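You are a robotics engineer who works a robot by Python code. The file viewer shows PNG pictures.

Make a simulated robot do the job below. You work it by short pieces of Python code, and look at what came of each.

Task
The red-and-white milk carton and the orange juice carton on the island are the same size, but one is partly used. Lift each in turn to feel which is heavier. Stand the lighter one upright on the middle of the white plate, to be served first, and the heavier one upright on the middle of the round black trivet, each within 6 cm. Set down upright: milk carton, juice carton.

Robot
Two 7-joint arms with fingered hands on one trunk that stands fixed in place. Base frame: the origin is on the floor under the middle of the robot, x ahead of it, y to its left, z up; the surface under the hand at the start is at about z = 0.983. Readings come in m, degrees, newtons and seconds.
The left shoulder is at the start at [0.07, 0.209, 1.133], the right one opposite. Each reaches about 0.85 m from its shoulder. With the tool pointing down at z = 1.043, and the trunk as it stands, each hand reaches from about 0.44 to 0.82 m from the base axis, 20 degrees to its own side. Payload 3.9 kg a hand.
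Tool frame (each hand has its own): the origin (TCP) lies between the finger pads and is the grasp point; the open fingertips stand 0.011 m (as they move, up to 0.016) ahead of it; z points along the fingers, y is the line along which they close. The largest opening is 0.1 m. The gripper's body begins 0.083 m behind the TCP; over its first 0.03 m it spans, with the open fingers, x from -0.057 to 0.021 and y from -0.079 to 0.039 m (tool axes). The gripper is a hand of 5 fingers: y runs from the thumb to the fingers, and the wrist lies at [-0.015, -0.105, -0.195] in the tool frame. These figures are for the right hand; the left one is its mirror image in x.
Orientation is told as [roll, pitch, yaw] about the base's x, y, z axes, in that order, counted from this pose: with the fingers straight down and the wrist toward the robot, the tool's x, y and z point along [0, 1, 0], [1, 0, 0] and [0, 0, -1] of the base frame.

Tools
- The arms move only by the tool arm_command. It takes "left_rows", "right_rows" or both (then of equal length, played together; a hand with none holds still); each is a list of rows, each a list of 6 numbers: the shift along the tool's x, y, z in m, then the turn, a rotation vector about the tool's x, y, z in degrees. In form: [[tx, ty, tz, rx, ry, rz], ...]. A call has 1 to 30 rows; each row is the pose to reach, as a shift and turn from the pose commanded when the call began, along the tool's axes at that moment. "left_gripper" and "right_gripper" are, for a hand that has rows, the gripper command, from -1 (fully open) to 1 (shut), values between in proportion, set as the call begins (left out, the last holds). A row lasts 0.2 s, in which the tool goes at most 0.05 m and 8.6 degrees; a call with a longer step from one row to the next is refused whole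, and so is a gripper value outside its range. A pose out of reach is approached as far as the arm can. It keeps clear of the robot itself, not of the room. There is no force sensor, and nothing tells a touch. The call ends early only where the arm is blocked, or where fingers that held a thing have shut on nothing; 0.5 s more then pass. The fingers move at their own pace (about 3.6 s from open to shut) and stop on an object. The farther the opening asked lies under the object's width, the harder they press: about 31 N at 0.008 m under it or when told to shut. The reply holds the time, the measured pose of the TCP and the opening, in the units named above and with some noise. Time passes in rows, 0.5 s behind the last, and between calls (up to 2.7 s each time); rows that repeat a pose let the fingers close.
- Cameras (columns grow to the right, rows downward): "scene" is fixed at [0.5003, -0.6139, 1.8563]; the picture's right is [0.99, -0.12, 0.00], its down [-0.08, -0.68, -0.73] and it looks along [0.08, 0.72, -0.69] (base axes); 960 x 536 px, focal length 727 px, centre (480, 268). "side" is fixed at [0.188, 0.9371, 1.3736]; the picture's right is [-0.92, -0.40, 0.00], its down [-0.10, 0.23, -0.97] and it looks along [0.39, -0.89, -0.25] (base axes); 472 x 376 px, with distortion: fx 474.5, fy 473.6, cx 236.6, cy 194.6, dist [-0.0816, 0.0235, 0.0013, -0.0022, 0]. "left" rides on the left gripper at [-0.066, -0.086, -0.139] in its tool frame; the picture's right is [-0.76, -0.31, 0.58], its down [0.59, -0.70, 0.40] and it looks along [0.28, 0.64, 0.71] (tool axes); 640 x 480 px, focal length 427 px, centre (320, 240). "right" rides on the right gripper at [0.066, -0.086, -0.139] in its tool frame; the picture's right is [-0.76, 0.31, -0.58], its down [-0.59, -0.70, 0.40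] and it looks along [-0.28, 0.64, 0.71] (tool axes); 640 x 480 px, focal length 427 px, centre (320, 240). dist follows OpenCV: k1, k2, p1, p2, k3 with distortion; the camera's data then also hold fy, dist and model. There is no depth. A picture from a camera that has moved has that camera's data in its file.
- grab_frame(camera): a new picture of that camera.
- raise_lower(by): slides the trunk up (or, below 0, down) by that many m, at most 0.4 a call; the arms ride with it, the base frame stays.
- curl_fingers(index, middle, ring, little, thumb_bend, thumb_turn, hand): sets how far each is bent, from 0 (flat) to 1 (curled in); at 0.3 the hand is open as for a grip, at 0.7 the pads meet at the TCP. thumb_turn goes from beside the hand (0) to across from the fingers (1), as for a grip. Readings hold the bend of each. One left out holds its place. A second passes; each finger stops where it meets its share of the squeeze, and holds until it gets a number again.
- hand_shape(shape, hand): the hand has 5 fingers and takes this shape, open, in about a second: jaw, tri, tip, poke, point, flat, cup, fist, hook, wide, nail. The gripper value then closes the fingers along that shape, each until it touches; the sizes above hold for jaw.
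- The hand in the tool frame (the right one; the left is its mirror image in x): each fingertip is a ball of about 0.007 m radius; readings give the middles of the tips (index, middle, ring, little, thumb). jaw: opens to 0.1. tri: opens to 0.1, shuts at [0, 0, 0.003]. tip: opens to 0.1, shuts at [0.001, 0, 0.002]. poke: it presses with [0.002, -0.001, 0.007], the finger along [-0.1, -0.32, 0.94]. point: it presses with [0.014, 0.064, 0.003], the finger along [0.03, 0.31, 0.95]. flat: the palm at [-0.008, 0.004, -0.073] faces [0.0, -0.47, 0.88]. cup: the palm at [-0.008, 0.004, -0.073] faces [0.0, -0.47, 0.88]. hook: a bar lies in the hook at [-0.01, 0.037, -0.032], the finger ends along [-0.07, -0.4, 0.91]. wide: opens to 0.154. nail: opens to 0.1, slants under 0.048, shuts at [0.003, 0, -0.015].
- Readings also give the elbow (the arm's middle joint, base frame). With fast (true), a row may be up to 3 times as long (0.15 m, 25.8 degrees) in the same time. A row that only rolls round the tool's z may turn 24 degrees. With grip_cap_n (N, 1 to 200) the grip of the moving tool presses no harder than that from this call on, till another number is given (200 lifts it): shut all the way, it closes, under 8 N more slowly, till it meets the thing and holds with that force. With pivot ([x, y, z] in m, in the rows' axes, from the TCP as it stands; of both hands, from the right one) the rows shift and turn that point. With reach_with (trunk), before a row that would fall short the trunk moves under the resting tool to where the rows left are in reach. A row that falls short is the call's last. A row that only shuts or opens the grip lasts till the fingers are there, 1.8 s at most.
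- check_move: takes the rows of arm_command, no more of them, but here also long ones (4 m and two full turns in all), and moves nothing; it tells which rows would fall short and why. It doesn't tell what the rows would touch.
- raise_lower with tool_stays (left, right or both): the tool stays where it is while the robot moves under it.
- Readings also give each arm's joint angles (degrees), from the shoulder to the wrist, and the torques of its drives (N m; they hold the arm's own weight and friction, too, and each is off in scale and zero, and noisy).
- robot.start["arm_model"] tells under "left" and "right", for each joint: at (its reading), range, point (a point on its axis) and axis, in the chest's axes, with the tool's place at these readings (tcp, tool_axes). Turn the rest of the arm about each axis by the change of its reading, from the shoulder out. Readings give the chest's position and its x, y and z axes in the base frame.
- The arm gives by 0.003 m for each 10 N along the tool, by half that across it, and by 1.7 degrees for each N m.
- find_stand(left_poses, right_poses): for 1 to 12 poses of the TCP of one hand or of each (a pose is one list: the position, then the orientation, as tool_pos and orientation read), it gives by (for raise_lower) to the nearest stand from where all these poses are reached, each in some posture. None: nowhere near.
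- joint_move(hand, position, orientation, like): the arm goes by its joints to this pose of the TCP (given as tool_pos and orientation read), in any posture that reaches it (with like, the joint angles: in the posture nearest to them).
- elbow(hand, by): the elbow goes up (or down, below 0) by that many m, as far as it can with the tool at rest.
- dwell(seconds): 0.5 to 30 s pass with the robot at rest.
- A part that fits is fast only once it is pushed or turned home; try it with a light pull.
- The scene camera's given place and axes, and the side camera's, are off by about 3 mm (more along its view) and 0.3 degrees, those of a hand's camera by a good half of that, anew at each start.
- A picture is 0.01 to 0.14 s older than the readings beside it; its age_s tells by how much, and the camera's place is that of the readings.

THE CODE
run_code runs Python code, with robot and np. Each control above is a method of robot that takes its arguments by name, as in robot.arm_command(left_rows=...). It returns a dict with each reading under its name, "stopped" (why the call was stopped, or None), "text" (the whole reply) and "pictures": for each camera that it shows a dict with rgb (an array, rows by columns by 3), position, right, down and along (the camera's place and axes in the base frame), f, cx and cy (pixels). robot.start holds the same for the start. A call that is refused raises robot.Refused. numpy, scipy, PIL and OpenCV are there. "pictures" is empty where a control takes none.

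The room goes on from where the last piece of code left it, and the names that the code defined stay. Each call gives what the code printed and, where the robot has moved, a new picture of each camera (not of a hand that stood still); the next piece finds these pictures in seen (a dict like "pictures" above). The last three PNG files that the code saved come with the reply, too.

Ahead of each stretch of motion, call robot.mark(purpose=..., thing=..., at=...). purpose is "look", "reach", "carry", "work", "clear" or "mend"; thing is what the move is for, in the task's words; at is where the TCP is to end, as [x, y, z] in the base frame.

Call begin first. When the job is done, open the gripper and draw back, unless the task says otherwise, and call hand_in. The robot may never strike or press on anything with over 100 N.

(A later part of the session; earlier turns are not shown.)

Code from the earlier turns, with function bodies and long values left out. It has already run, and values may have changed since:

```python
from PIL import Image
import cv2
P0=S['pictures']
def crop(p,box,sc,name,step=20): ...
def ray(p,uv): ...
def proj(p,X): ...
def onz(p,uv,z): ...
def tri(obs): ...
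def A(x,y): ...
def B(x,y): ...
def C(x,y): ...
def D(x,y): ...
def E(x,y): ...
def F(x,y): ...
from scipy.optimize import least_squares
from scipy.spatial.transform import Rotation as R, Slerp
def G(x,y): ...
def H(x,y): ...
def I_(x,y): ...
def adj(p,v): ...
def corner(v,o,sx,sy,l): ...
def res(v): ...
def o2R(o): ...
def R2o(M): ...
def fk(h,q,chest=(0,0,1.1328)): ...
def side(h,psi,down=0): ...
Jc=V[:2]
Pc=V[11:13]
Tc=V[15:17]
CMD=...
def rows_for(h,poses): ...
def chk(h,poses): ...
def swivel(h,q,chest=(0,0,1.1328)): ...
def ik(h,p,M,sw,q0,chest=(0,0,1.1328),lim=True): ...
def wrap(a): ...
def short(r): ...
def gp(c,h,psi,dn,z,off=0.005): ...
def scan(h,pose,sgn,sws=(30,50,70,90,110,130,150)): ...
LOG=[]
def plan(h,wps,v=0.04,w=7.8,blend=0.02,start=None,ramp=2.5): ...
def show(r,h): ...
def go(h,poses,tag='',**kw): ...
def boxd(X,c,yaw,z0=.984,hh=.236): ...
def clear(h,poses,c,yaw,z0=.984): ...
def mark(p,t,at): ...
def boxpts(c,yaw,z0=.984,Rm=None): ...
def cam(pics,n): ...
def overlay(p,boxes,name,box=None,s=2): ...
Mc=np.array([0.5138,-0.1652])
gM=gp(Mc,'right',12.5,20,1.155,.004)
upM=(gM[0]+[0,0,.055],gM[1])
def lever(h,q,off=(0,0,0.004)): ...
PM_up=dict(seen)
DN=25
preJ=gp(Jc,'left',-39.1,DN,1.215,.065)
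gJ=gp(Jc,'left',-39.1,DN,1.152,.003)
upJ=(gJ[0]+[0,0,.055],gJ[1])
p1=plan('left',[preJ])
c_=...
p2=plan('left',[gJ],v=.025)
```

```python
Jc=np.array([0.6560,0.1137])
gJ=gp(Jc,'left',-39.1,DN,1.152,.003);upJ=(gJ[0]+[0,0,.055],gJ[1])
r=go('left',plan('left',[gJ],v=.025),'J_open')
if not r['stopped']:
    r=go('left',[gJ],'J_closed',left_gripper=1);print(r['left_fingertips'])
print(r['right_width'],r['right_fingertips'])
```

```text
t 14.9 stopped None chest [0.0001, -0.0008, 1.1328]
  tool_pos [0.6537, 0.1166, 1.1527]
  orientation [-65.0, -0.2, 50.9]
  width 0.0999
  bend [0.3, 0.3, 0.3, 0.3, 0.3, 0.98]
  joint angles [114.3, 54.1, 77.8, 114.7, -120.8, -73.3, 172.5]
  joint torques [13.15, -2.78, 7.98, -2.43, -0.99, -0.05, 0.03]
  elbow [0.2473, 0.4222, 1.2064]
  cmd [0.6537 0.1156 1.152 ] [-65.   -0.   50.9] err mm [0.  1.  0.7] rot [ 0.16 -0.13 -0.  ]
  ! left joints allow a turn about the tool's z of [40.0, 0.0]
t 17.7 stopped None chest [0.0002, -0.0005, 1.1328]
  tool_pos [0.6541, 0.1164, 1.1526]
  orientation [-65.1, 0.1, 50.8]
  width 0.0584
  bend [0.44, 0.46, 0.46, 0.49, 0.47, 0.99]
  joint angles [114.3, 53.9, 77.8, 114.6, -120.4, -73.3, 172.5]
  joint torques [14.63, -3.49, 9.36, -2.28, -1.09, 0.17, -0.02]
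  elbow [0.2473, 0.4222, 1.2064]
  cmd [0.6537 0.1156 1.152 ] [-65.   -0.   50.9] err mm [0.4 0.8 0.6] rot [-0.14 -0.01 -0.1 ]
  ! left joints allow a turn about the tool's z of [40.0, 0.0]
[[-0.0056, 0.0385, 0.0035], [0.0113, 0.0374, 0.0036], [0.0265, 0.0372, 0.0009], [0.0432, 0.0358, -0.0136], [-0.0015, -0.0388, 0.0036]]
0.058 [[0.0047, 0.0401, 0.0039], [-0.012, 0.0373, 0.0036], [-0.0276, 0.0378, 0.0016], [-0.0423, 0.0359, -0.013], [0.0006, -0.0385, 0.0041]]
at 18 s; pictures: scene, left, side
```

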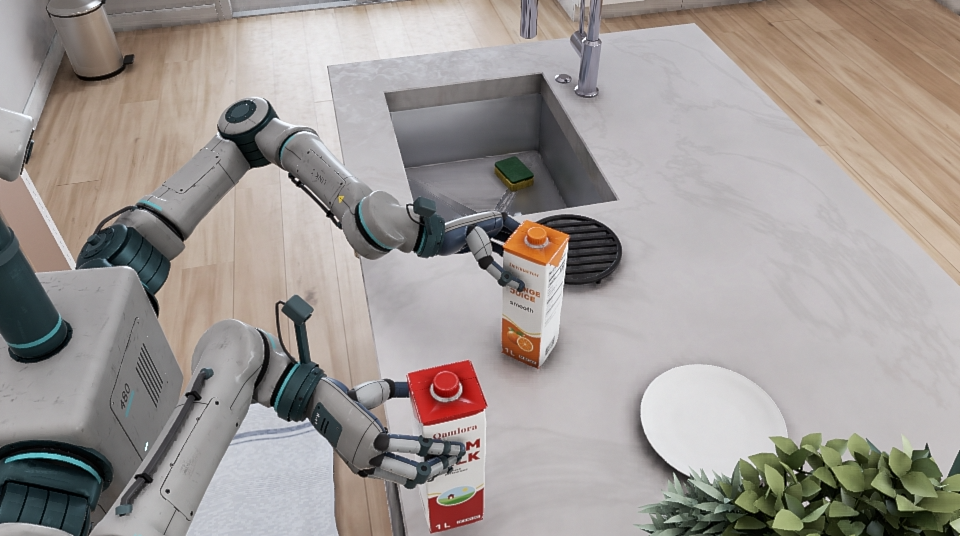

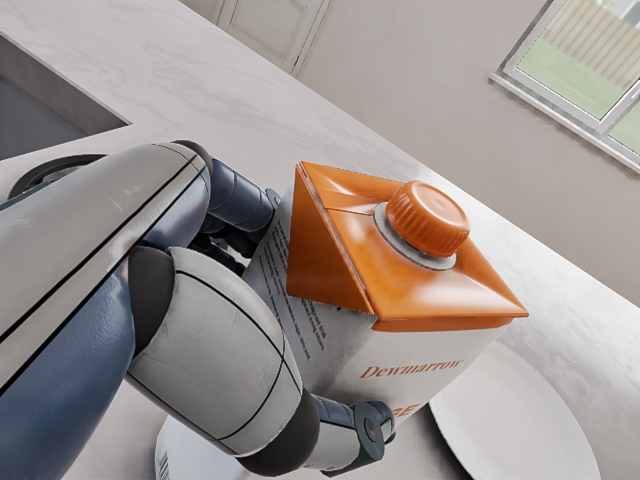

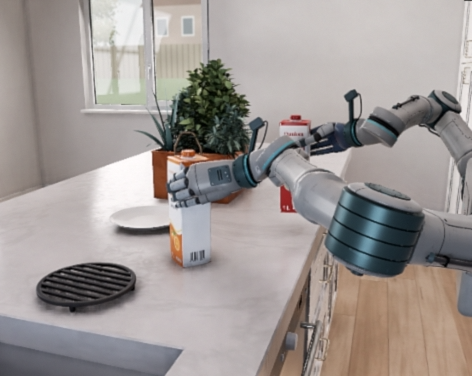

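```python
PJ_closed=dict(seen)
pl=plan('left',[upJ],v=.018)
c_=short(chk('left',pl));print(c_)
if c_.startswith('every'):
    mark('work','juice carton',upJ[0])
    r=go('left',pl,'J_up')
for tag,x in LOG[4:]:print(tag,np.array(x['left_joint torques']),'per kg',lever('left',x['left_joint angles']).round(2))
print(np.array([x['right_joint torques'] for t,x in LOG[4:]]))
```

```text
every row is in reach
t 20.0 stopped None chest [0.0008, 0.0007, 1.1335]
  tool_pos [0.653, 0.1148, 1.2058]
  orientation [-65.0, 0.1, 50.8]
  width 0.058
  bend [0.44, 0.46, 0.46, 0.49, 0.49, 1.0]
  joint angles [120.0, 52.4, 80.0, 111.1, -111.2, -75.1, 167.1]
  joint torques [19.5, -2.17, 13.68, -4.81, -2.64, 0.25, 0.39]
  elbow [0.2427, 0.4209, 1.2271]
  cmd [0.6537 0.1156 1.207 ] [-65.   -0.   50.9] err mm [-0.7 -0.8 -1.2] rot [-0.08  0.06 -0.1 ]
  ! left joints allow a turn about the tool's z of [50.0, -10.0]
M_up [ 6.76 -4.99  3.72 -5.21 -0.52  0.07  0.12] per kg [ 3.17  0.27  2.46 -2.6  -0.71  0.13  0.09]
preJ [11.48 -4.17  7.63 -3.63 -0.8   0.05  0.01] per kg [ 5.27  0.39  4.86 -1.94 -1.52  0.24  0.36]
J_open [13.15 -2.78  7.98 -2.43 -0.99 -0.05  0.03] per kg [ 5.75  0.38  5.15 -1.25 -1.6   0.03  0.36]
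J_closed [14.63 -3.49  9.36 -2.28 -1.09  0.17 -0.02] per kg [ 5.75  0.39  5.15 -1.25 -1.6   0.03  0.35]
J_up [19.5  -2.17 13.68 -4.81 -2.64  0.25  0.39] per kg [ 5.73  0.47  5.03 -1.54 -1.57  0.2   0.36]
[[11.22 -4.12  6.84 -5.69 -2.18 -1.02  0.24]
 [11.71 -3.33  6.86 -5.68 -2.19 -0.93  0.29]
 [12.02 -2.96  7.21 -5.71 -2.12 -0.98  0.24]
 [11.65 -3.61  6.95 -5.41 -2.17 -0.92  0.27]
 [11.51 -3.41  6.67 -5.51 -2.18 -0.92  0.3 ]]
at 20 s; pictures: scene, left, side
```

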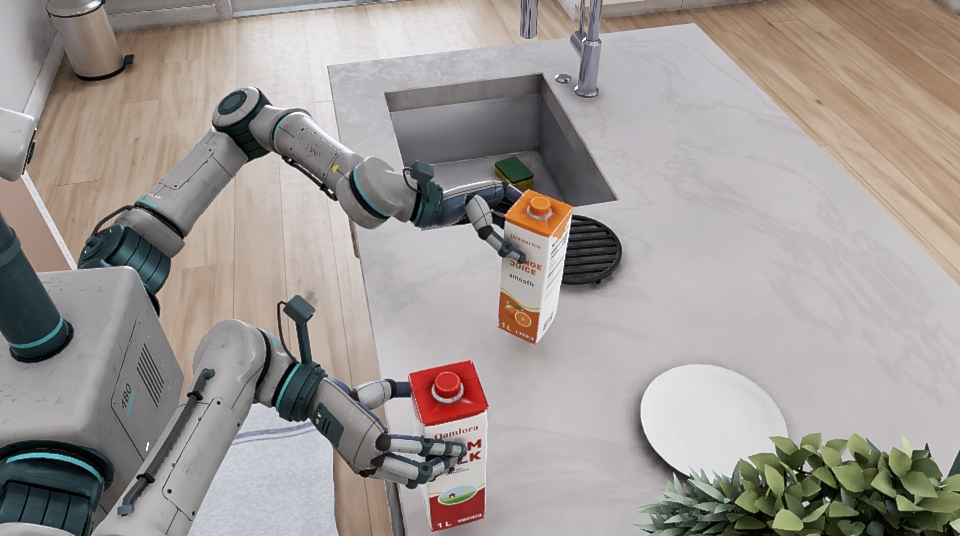

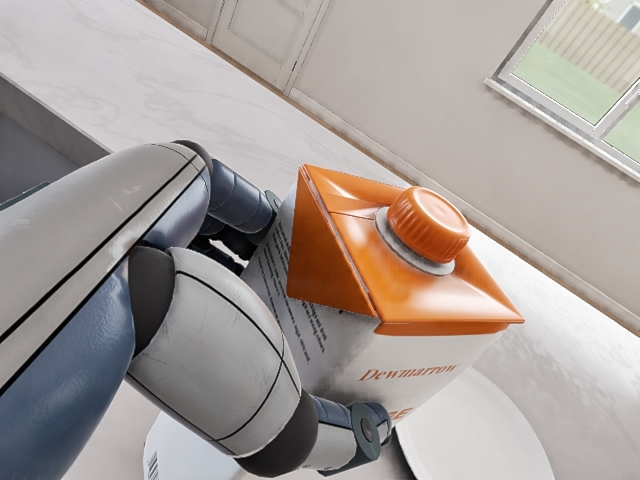

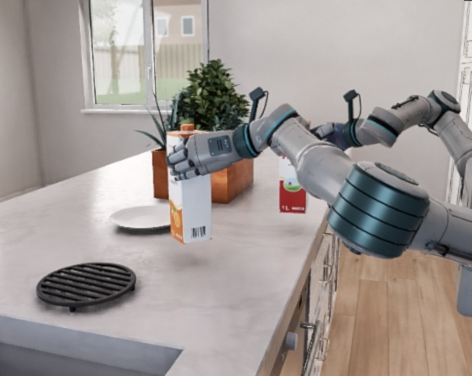

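```python
PJ_up=dict(seen)
PJ_up['right']=robot.grab_frame(camera='right')['pictures']['right']
crop(PJ_up['scene'],(390,350,510,536),6,'a.png')
crop(PJ_up['scene'],(480,180,600,355),6,'b.png')
crop(PJ_up['right'],(90,130,550,480),3,'c.png')
```

```text
at 20 s; pictures: a.png, b.png, c.png
```

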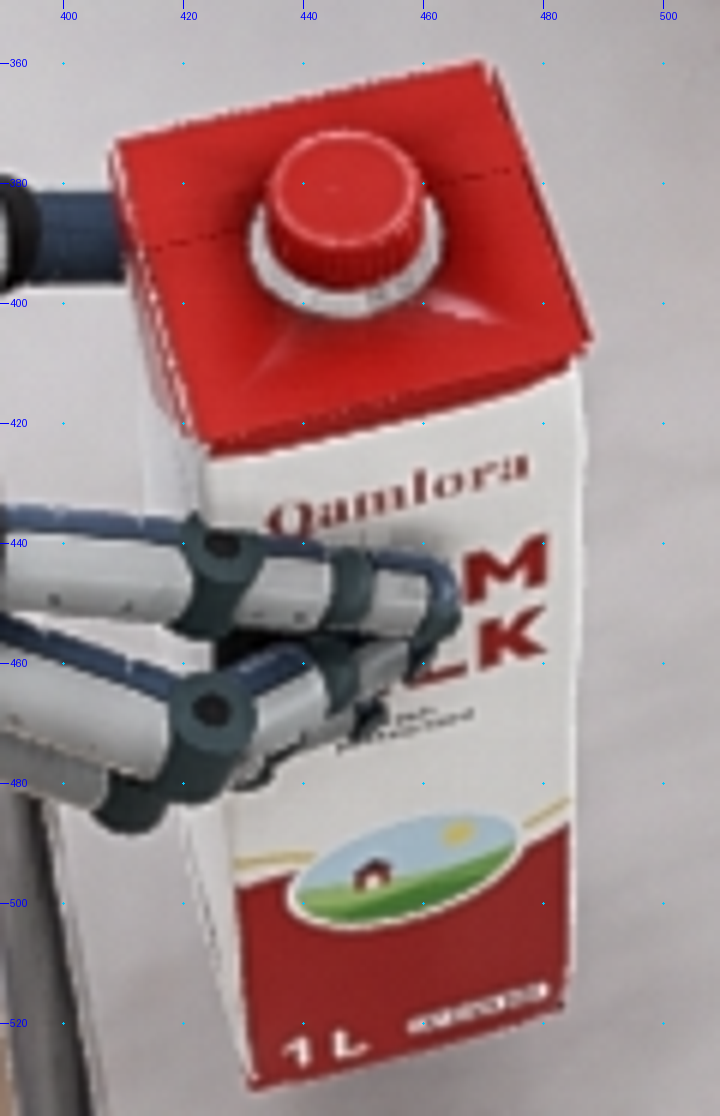

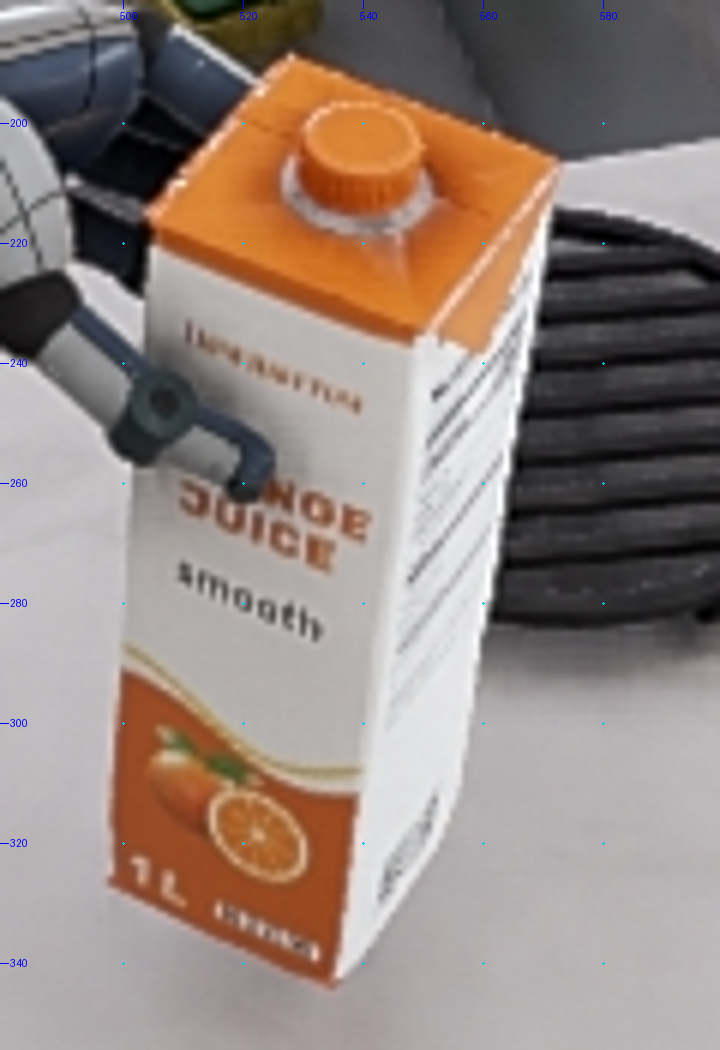

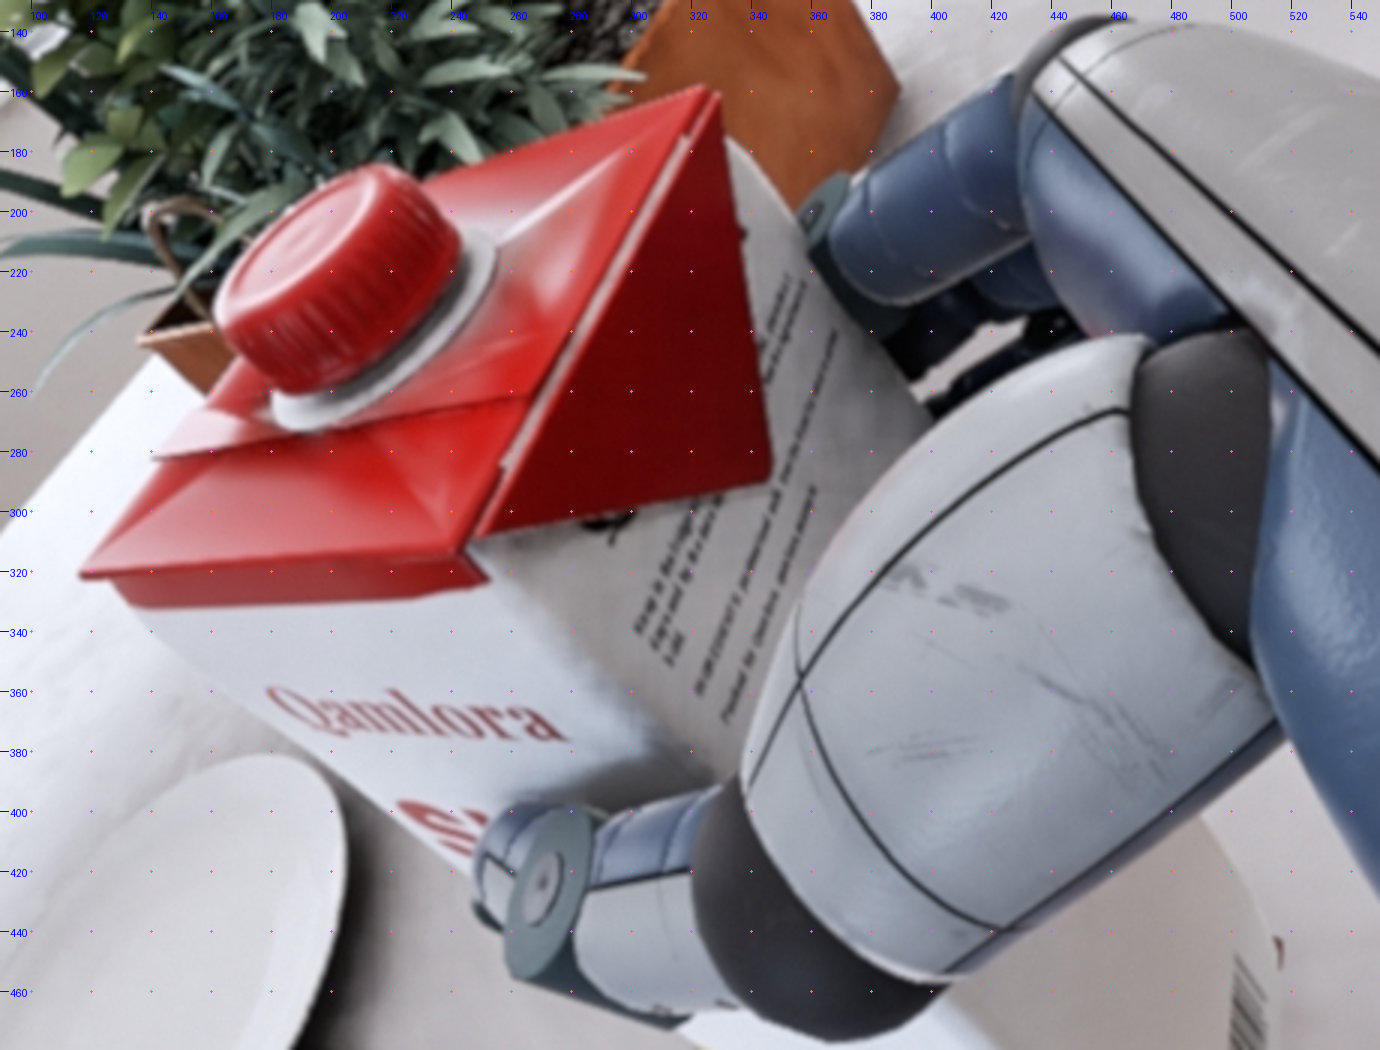

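```python
crop(PJ_up['side'],(150,110,320,260),6,'a.png')
crop(PJ_up['left'],(120,140,540,480),3,'b.png')
crop(PM_up['side'],(260,100,330,230),8,'c.png')
```

```text
at 20 s; pictures: a.png, b.png, c.png
```

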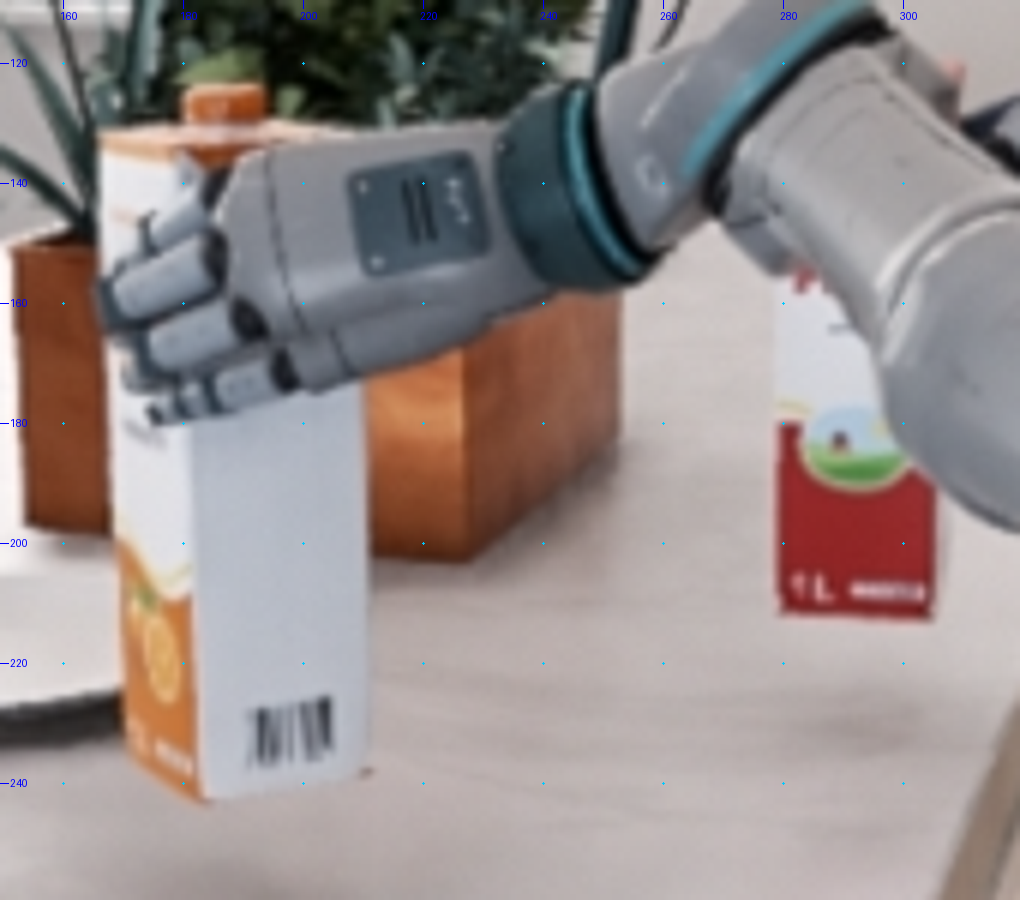

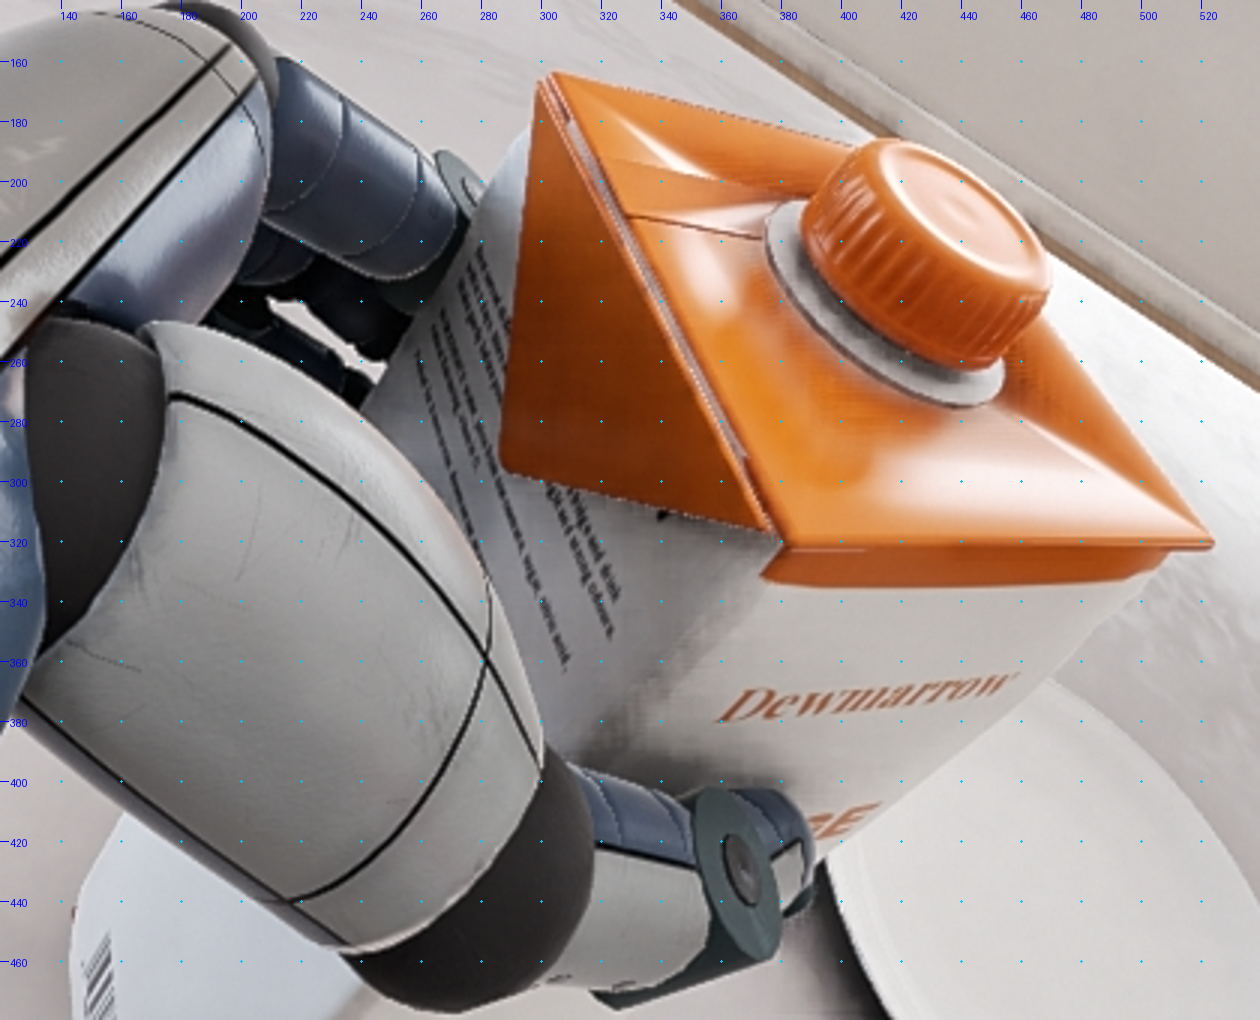

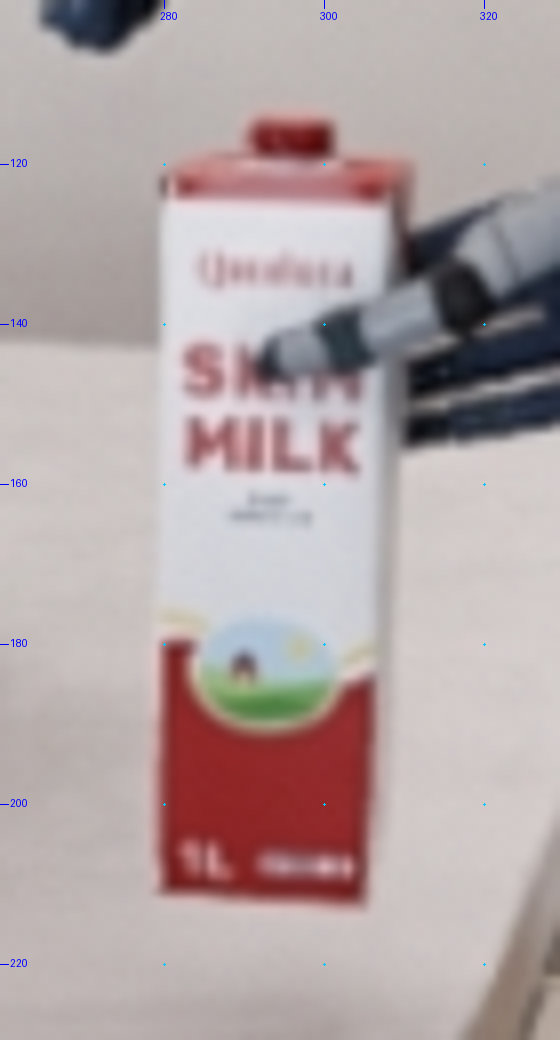

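```python
def px(o,s):return lambda x,y:(o[0]+x/s,o[1]+y/s)
def fitbox(obs,c0,yaw0,z0):
    def loc(k):return np.array([k[0]*.033,k[1]*.0324,[0,.221,.2356][k[2]]])
    def f(u):
        Rm=R.from_rotvec(u[3:]).as_matrix()@R.from_euler('z',yaw0,degrees=True).as_matrix();o=[]
        for p,k,uv in obs:
            X=u[:3]+Rm@loc(k);mm=np.linalg.norm(X-p['position'])/p['f']
            o+=list((proj(p,X)[0]-uv)*mm/np.hypot(.001,.6*mm))
        return o
    s=least_squares(f,np.r_[c0,z0,0,0,0],x_scale=.01);u=s.x
    Rm=R.from_rotvec(u[3:]).as_matrix()@R.from_euler('z',yaw0,degrees=True).as_matrix()
    print('base',u[:3],'rot deg',np.degrees(u[3:]).round(2),'rms',np.sqrt(np.mean(s.fun**2)).round(2));return u[:3],Rm
s_,d_,r_,l_=cam(PJ_up,'scene'),cam(PJ_up,'side'),PJ_up['right'],PJ_up['left']
a=px((390,350),6);b=px((480,180),6);c=px((90,130),3);d=px((150,110),6);e=px((120,140),3)
bM=fitbox([(s_,(0,0,2),a(345,187)),(s_,(-1,1,1),a(113,142)),(s_,(1,1,1),a(489,60)),(s_,(1,-1,1),a(592,341)),(s_,(-1,-1,1),a(201,443)),(s_,(-1,-1,0),a(250,1091)),(s_,(1,-1,0),a(566,1010)),
 (r_,(-1,1,1),c(460,547)),(r_,(1,1,1),c(78,575)),(r_,(-1,-1,1),c(708,84)),(r_,(-1,-1,0),c(1281,940)),(d_,(1,1,0),d(780,614)),(d_,(-1,1,0),d(933,621))],Mc,12.5,1.04)
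bJ=fitbox([(s_,(0,0,2),b(362,137)),(s_,(-1,1,1),b(291,52)),(s_,(1,1,1),b(560,160)),(s_,(1,-1,1),b(418,333)),(s_,(-1,-1,1),b(148,215)),(s_,(-1,-1,0),b(108,883)),(s_,(1,-1,0),b(335,990)),
 (l_,(-1,1,1),e(552,71)),(l_,(-1,-1,1),e(788,543)),(l_,(1,-1,1),e(1214,545)),(l_,(-1,1,0),e(72,912)),(d_,(-1,1,0),d(205,804)),(d_,(-1,-1,0),d(371,773)),(d_,(1,1,1),d(99,133))],Jc,-39.1,1.04)
def inhand(h,b):p,M=CMD[h];return M.T@(b[0]-p),M.T@b[1]
IH={'right':inhand('right',bM),'left':inhand('left',bJ)}
def hold(h,c,yaw,zb):
    t,Q=IH[h];M=R.from_euler('z',yaw,degrees=True).as_matrix()@Q.T
    return (np.r_[c,zb]-M@t,M)
for sh in(0,.005,.01):
    Pt=Pc-sh*np.array([.985,.17])
    path=[hold('right',Pt,39,1.035),hold('right',Pt,39,.988)]
    print(sh,path[1][0],R2o(path[1][1]),short(chk('right',path)))
```

```text
base [ 0.512  -0.1647  1.0385] rot deg [-0.31  1.07 -2.59] rms 0.54
base [0.6507 0.1156 1.0366] rot deg [1.61 1.63 1.56] rms 0.5
0 [ 0.8806 -0.0714  1.1594] [ 71.1149   0.045  -48.4111] every row is in reach
0.005 [ 0.8757 -0.0723  1.1594] [ 71.1149   0.045  -48.4111] every row is in reach
0.01 [ 0.8707 -0.0731  1.1594] [ 71.1149   0.045  -48.4111] every row is in reach
at 20 s; pictures: scene, side
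```

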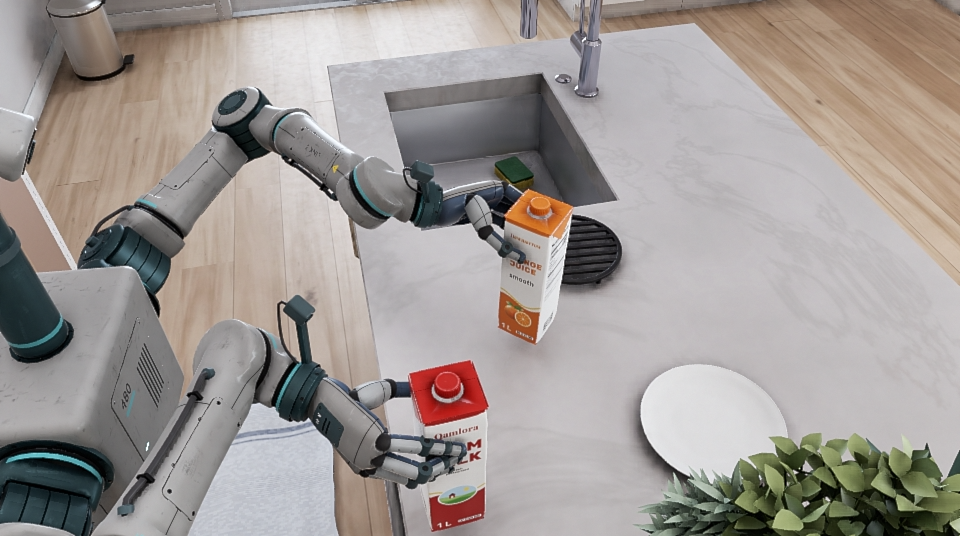

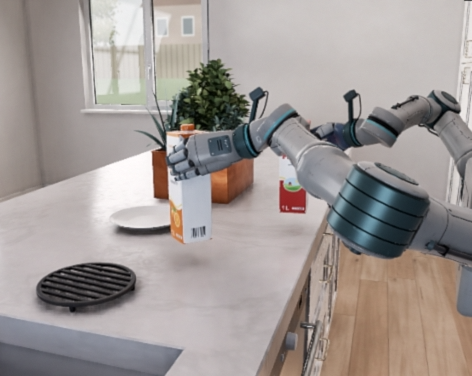

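```python
Pt=Pc-0.002*np.array([.985,.17])
pl=plan('right',[hold('right',Pt,37,1.036),hold('right',Pt,37,1.001)],v=.03,blend=.015,ramp=4)
t,Q=IH['right'];print(np.array([p+M@t for p,M in pl]))
c_=short(chk('right',pl+[hold('right',Pt,37,.985)]));print(c_)
if c_.startswith('every'):
    mark('carry','milk carton',hold('right',Pt,37,.990)[0])
    r=go('right',pl,'M_overP')
```

```text
[[ 0.5157 -0.1637  1.0385]
 [ 0.5266 -0.1609  1.0384]
 [ 0.5448 -0.1561  1.0383]
 [ 0.5701 -0.1495  1.0381]
 [ 0.599  -0.1419  1.0379]
 [ 0.6279 -0.1343  1.0377]
 [ 0.6568 -0.1267  1.0375]
 [ 0.6857 -0.1191  1.0373]
 [ 0.7146 -0.1115  1.0371]
 [ 0.7435 -0.1039  1.0369]
 [ 0.7723 -0.0963  1.0367]
 [ 0.8012 -0.0887  1.0365]
 [ 0.83   -0.081   1.0364]
 [ 0.8585 -0.0735  1.0358]
 [ 0.8772 -0.0685  1.0291]
 [ 0.8816 -0.0674  1.0151]
 [ 0.8821 -0.0672  1.0046]
 [ 0.8822 -0.0672  1.001 ]]
every row is in reach
t 24.8 stopped None chest [0.003, -0.0001, 1.1336]
  tool_pos [0.8788, -0.0725, 1.1734]
  orientation [71.1, 0.3, -50.8]
  width 0.0574
  bend [0.43, 0.45, 0.46, 0.5, 0.49, 1.0]
  joint angles [100.6, 12.0, 84.8, 39.7, 37.6, 39.5, -58.4]
  joint torques [25.08, -0.93, 6.11, -1.71, -0.77, -1.38, 0.27]
  elbow [0.3535, -0.2381, 1.1835]
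  cmd [ 0.8785 -0.0716  1.1724] [ 71.1   0.  -50.4] err mm [ 0.3 -0.9  1. ] rot [ 0.19  0.17 -0.39]
  ! right joints allow a turn about the tool's z of [20.0, -40.0]
at 25 s; pictures: scene, right, side
```

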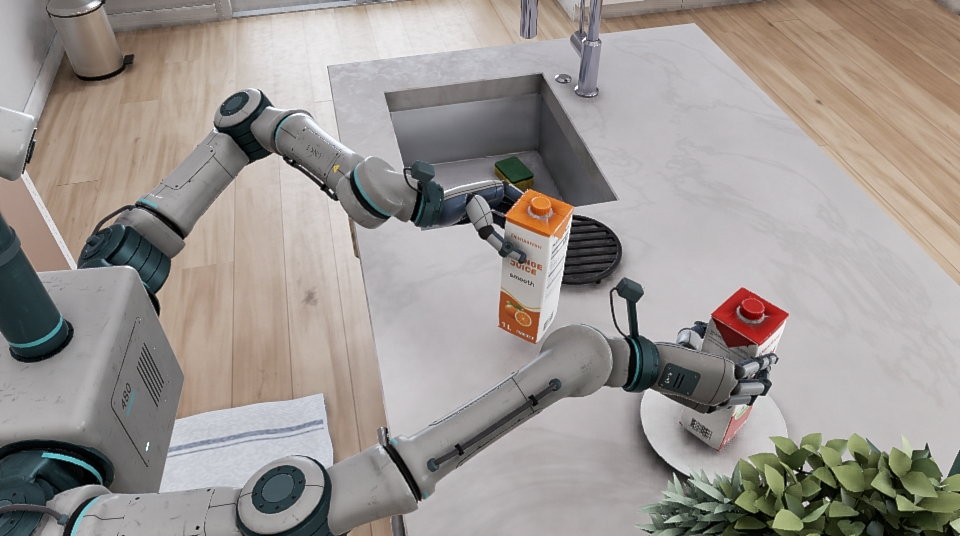

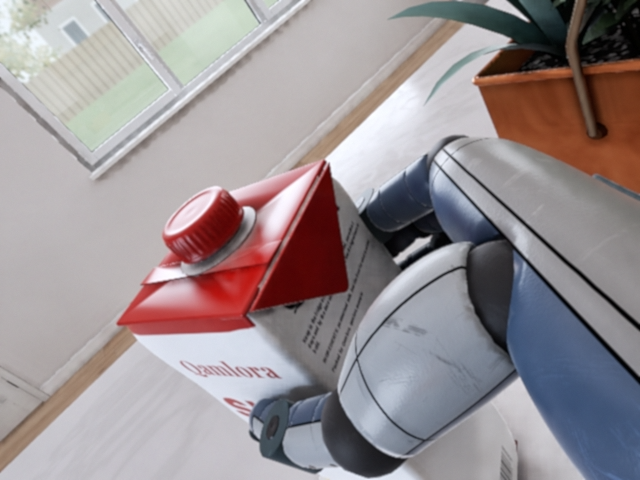

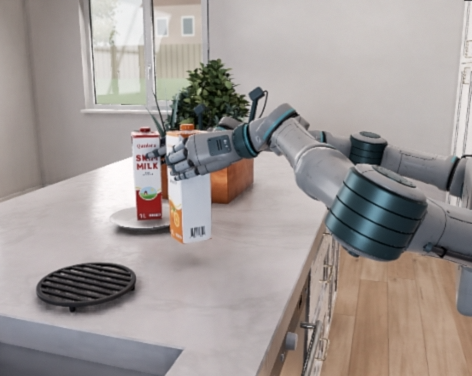

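```python
PM_over=dict(seen)
overlay(cam(seen,'scene'),[boxpts(Pt,37,1.001)],'a.png',(630,275,810,490),5)
overlay(cam(seen,'side'),[boxpts(Pt,37,1.001)],'b.png',(100,115,190,245),8)
im=P0['side']['rgb'][195:245,100:180].astype(float);im=np.clip((im-150)*3,0,255).astype(np.uint8)
Image.fromarray(im).resize((960,600),Image.BICUBIC).save('c.png')
print(lever('right',r['right_joint angles']))
```

```text
[ 7.9376  0.2524  2.9695 -0.7329 -0.6221 -1.2188  0.3596]
at 25 s; pictures: a.png, b.png, c.png
```

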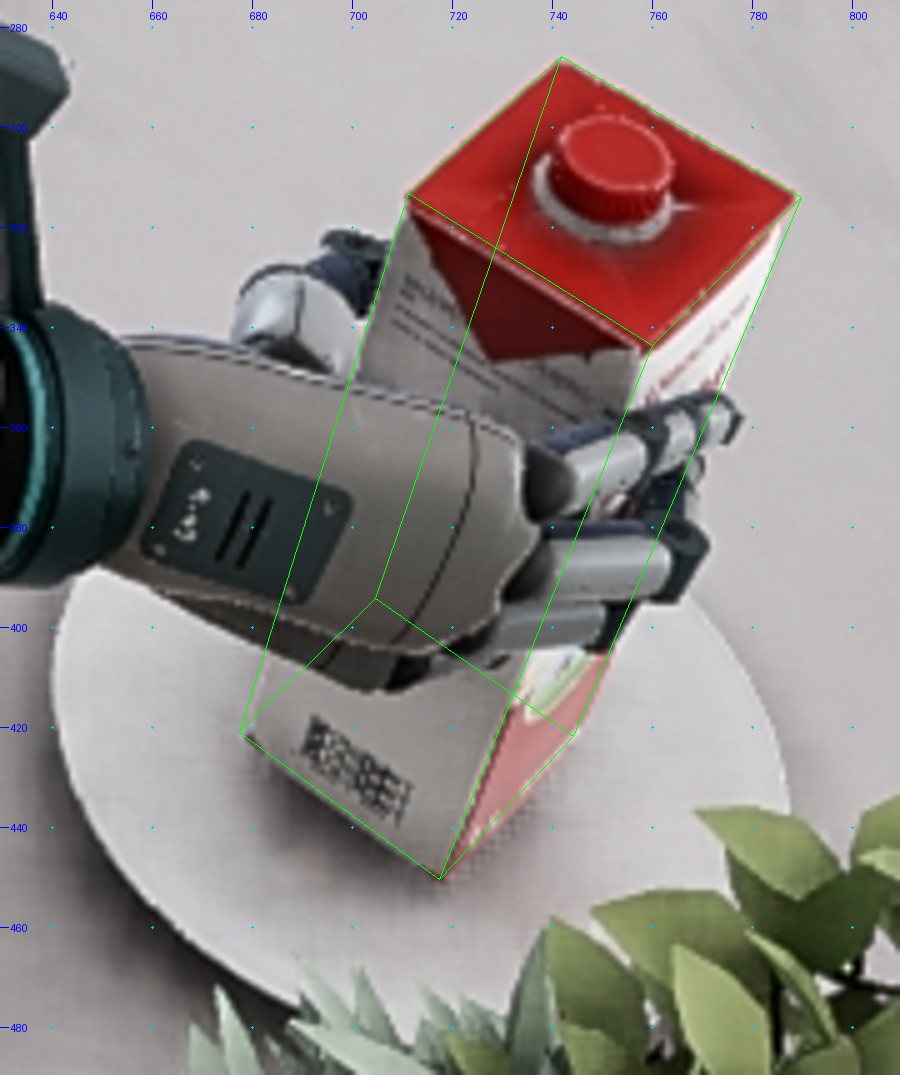

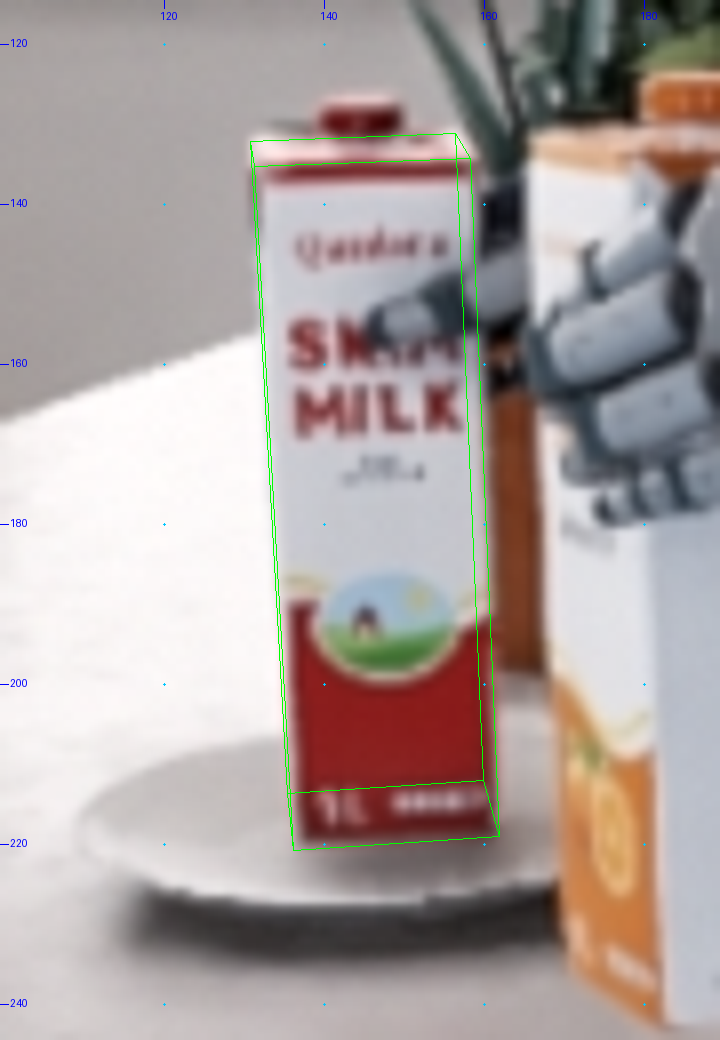

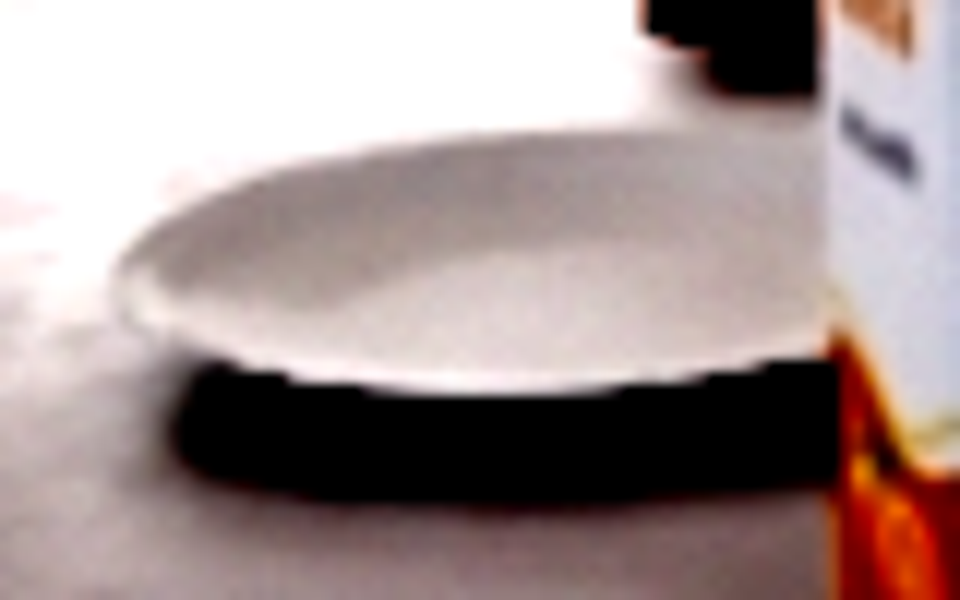

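```python
def unload(h,ref,r):
    L=lever(h,r[h+'_joint angles']);w=1/np.array([.7,.7,.4,.4,.08,.08,.06])**2
    dT=np.array(ref[h+'_joint torques'])-np.array(r[h+'_joint torques']);return (w*L*dT).sum()/(w*L*L).sum()
ref=LOG[-1][1]
for zb in(.9905,.9885,.9865):
    r=go('right',plan('right',[hold('right',Pt,37,zb)],v=.004,ramp=1),'M_down')
    u=unload('right',ref,r);print(zb,'kg taken off the hand',round(u,2))
    if u>.35 or r['stopped']:break
```

```text
t 25.9 stopped None chest [0.0032, 0.0, 1.1336]
  tool_pos [0.879, -0.0723, 1.1622]
  orientation [71.1, 0.3, -50.8]
  width 0.0574
  bend [0.43, 0.45, 0.46, 0.5, 0.48, 1.0]
  joint angles [99.9, 12.9, 84.2, 41.4, 35.8, 39.3, -55.9]
  joint torques [25.53, -0.04, 6.14, -1.28, -0.78, -1.2, 0.27]
  elbow [0.3531, -0.2421, 1.1804]
  cmd [ 0.8785 -0.0716  1.1619] [ 71.1   0.  -50.4] err mm [ 0.5 -0.7  0.3] rot [ 0.19  0.17 -0.39]
  ! right joints allow a turn about the tool's z of [20.0, -40.0]
0.9905 kg taken off the hand 0.05
t 26.6 stopped None chest [0.0032, 0.0001, 1.1336]
  tool_pos [0.8782, -0.0725, 1.1603]
  orientation [71.1, 0.3, -50.8]
  width 0.057
  bend [0.43, 0.45, 0.46, 0.5, 0.48, 0.99]
  joint angles [99.8, 12.9, 84.1, 41.4, 35.6, 39.1, -55.5]
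  joint torques [25.11, -0.98, 6.3, -1.42, -0.82, -1.19, 0.3]
  elbow [0.3543, -0.2428, 1.1808]
  cmd [ 0.8785 -0.0716  1.1599] [ 71.1   0.  -50.4] err mm [-0.3 -0.9  0.4] rot [ 0.19  0.17 -0.39]
  ! right joints allow a turn about the tool's z of [20.0, -40.0]
0.9885 kg taken off the hand 0.05
t 27.5 stopped None chest [0.0026, 0.0, 1.1337]
  tool_pos [0.8761, -0.0727, 1.1599]
  orientation [71.0, 0.1, -50.6]
  width 0.057
  bend [0.43, 0.45, 0.46, 0.5, 0.48, 0.99]
  joint angles [99.8, 13.3, 84.0, 42.1, 34.9, 39.2, -54.9]
  joint torques [22.03, -0.76, 5.11, -1.03, -0.42, -0.73, 0.23]
  elbow [0.3513, -0.248, 1.1791]
  cmd [ 0.8785 -0.0716  1.1579] [ 71.1   0.  -50.4] err mm [-2.4 -1.1  2. ] rot [-0.03  0.12 -0.19]
  ! right joints allow a turn about the tool's z of [20.0, -40.0]
0.9865 kg taken off the hand 0.46
at 27 s; pictures: scene, right, side
```

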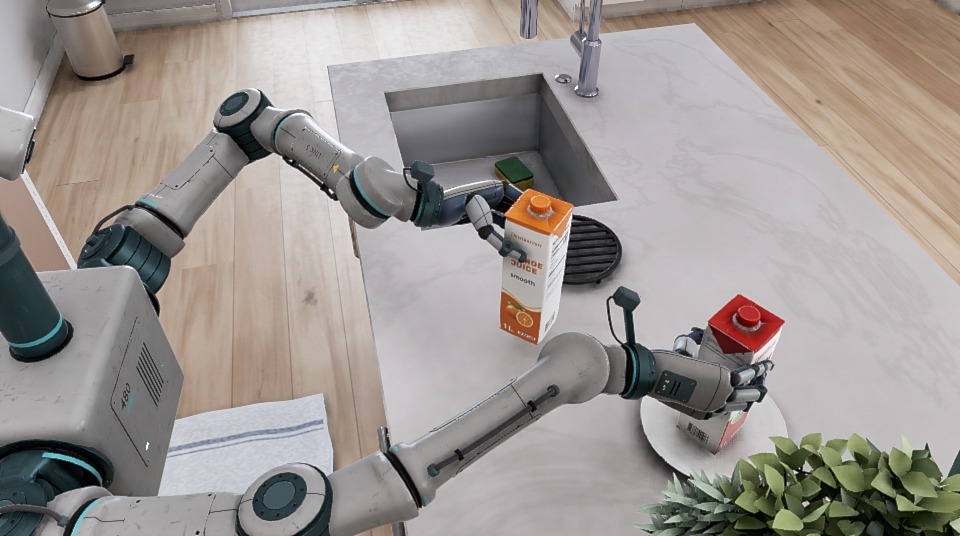

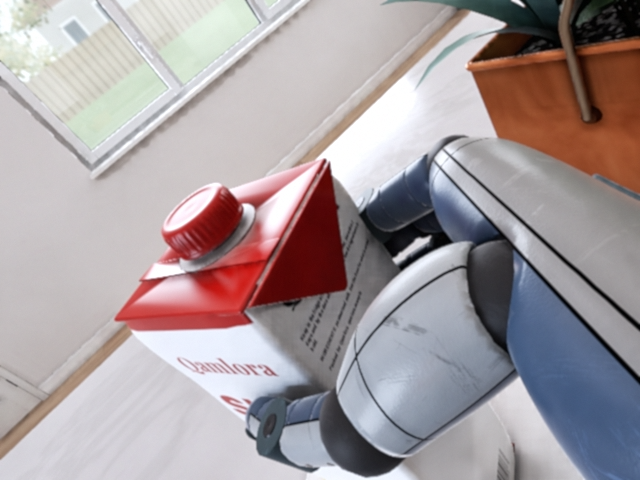

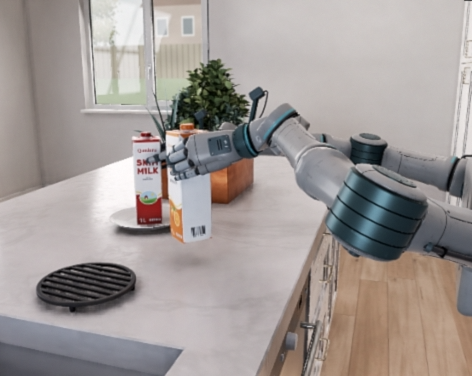

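```python
p,M=CMD['right'];hd=np.array([np.cos(np.radians(38)),np.sin(np.radians(38)),0])
w1=(p-.085*hd+[0,0,.035],M);w2=(np.array([.68,-.17,1.24]),M)
pl=plan('right',[w1,w2],v=.035,blend=.015,ramp=3.5)
print(clear('right',pl,Pt,37,.989));c_=short(chk('right',pl));print(c_)
mark('clear','milk carton',w2[0])
r=go('right',[CMD['right']],'M_rel',right_gripper=-1)
if c_.startswith('every') and r['right_width']>.092:
    r=go('right',pl,'M_back')
```

```text
[0.013 0.016 0.017 0.034 0.059 0.085 0.113 0.141 0.162 0.174 0.179]
every row is in reach
t 29.3 stopped None chest [0.0016, -0.0001, 1.1325]
  tool_pos [0.8779, -0.071, 1.1575]
  orientation [71.1, 0.4, -50.5]
  width 0.099
  bend [0.3, 0.3, 0.29, 0.3, 0.28, 0.98]
  joint angles [98.6, 13.0, 86.4, 41.4, 33.6, 39.6, -56.2]
  joint torques [21.08, -1.01, 4.49, -1.08, -0.65, -0.68, 0.16]
  elbow [0.3539, -0.2455, 1.1744]
  cmd [ 0.8785 -0.0716  1.1579] [ 71.1   0.  -50.4] err mm [-0.6  0.6 -0.4] rot [ 0.26  0.24 -0.09]
  ! right joints allow a turn about the tool's z of [20.0, -40.0]
t 31.9 stopped None chest [0.0011, -0.0007, 1.1338]
  tool_pos [0.6803, -0.1706, 1.2404]
  orientation [71.1, 0.4, -50.5]
  width 0.099
  bend [0.3, 0.3, 0.29, 0.3, 0.28, 0.98]
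  joint angles [116.9, 58.2, 83.9, 106.0, 29.4, 64.3, -56.0]
  joint torques [13.95, -3.1, 7.66, -1.91, -0.84, -0.6, 0.1]
  elbow [0.2297, -0.4379, 1.2114]
  cmd [ 0.68 -0.17  1.24] [ 71.1   0.  -50.4] err mm [ 0.3 -0.6  0.4] rot [ 0.26  0.24 -0.09]
  ! right joints allow a turn about the tool's z of [290.0, -70.0]
at 32 s; pictures: scene, right, side
```

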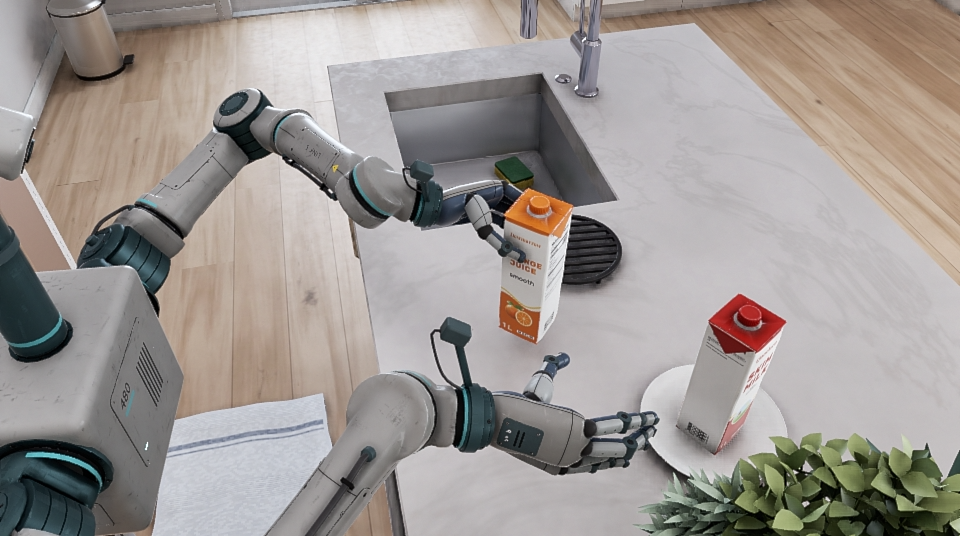

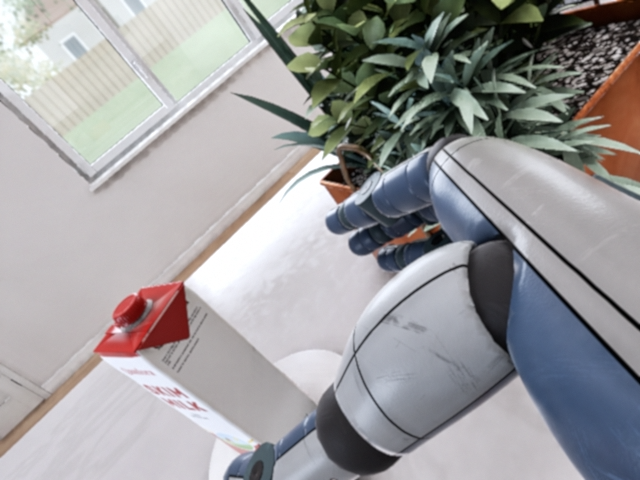

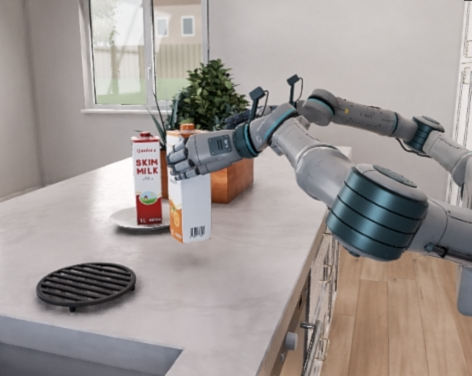

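```python
now=robot.grab_frame(camera='left')['pictures']['left']
g=lambda p:cv2.cvtColor(p['rgb'],cv2.COLOR_RGB2GRAY)
pts=np.array([[304,164],[383,321],[524,321],[288,296],[400,374],[152,462]],np.float32)
n,st,_=cv2.calcOpticalFlowPyrLK(g(PJ_up['left']),g(now),pts,None);sl=np.abs(n-pts).max();print((n-pts).round(1))
YJ=-37.5
pl=plan('left',[hold('left',Tc,YJ,1.040),hold('left',Tc,YJ,1.011)],v=.025,blend=.015,ramp=4)
e_=hold('left',Tc,YJ,1.0);hd=np.array([np.cos(np.radians(-38.3)),np.sin(np.radians(-38.3)),0])
c_=short(chk('left',pl+[e_,(e_[0]-.085*hd+[0,0,.035],e_[1]),(e_[0]+[-.17,.07,.085],e_[1])]));print(c_)
if c_.startswith('every') and sl<5:
    mark('carry','juice carton',hold('left',Tc,YJ,1.002)[0])
    r=go('left',pl,'J_overT')
```

```text
[[ -0.6  -6.5]
 [ -2.5  -2.8]
 [ -0.2  -1.8]
 [ -0.9  -1.2]
 [ 67.  -10.4]
 [  6.1 -23.4]]
every row is in reach
at 32 s; pictures: scene, side
```

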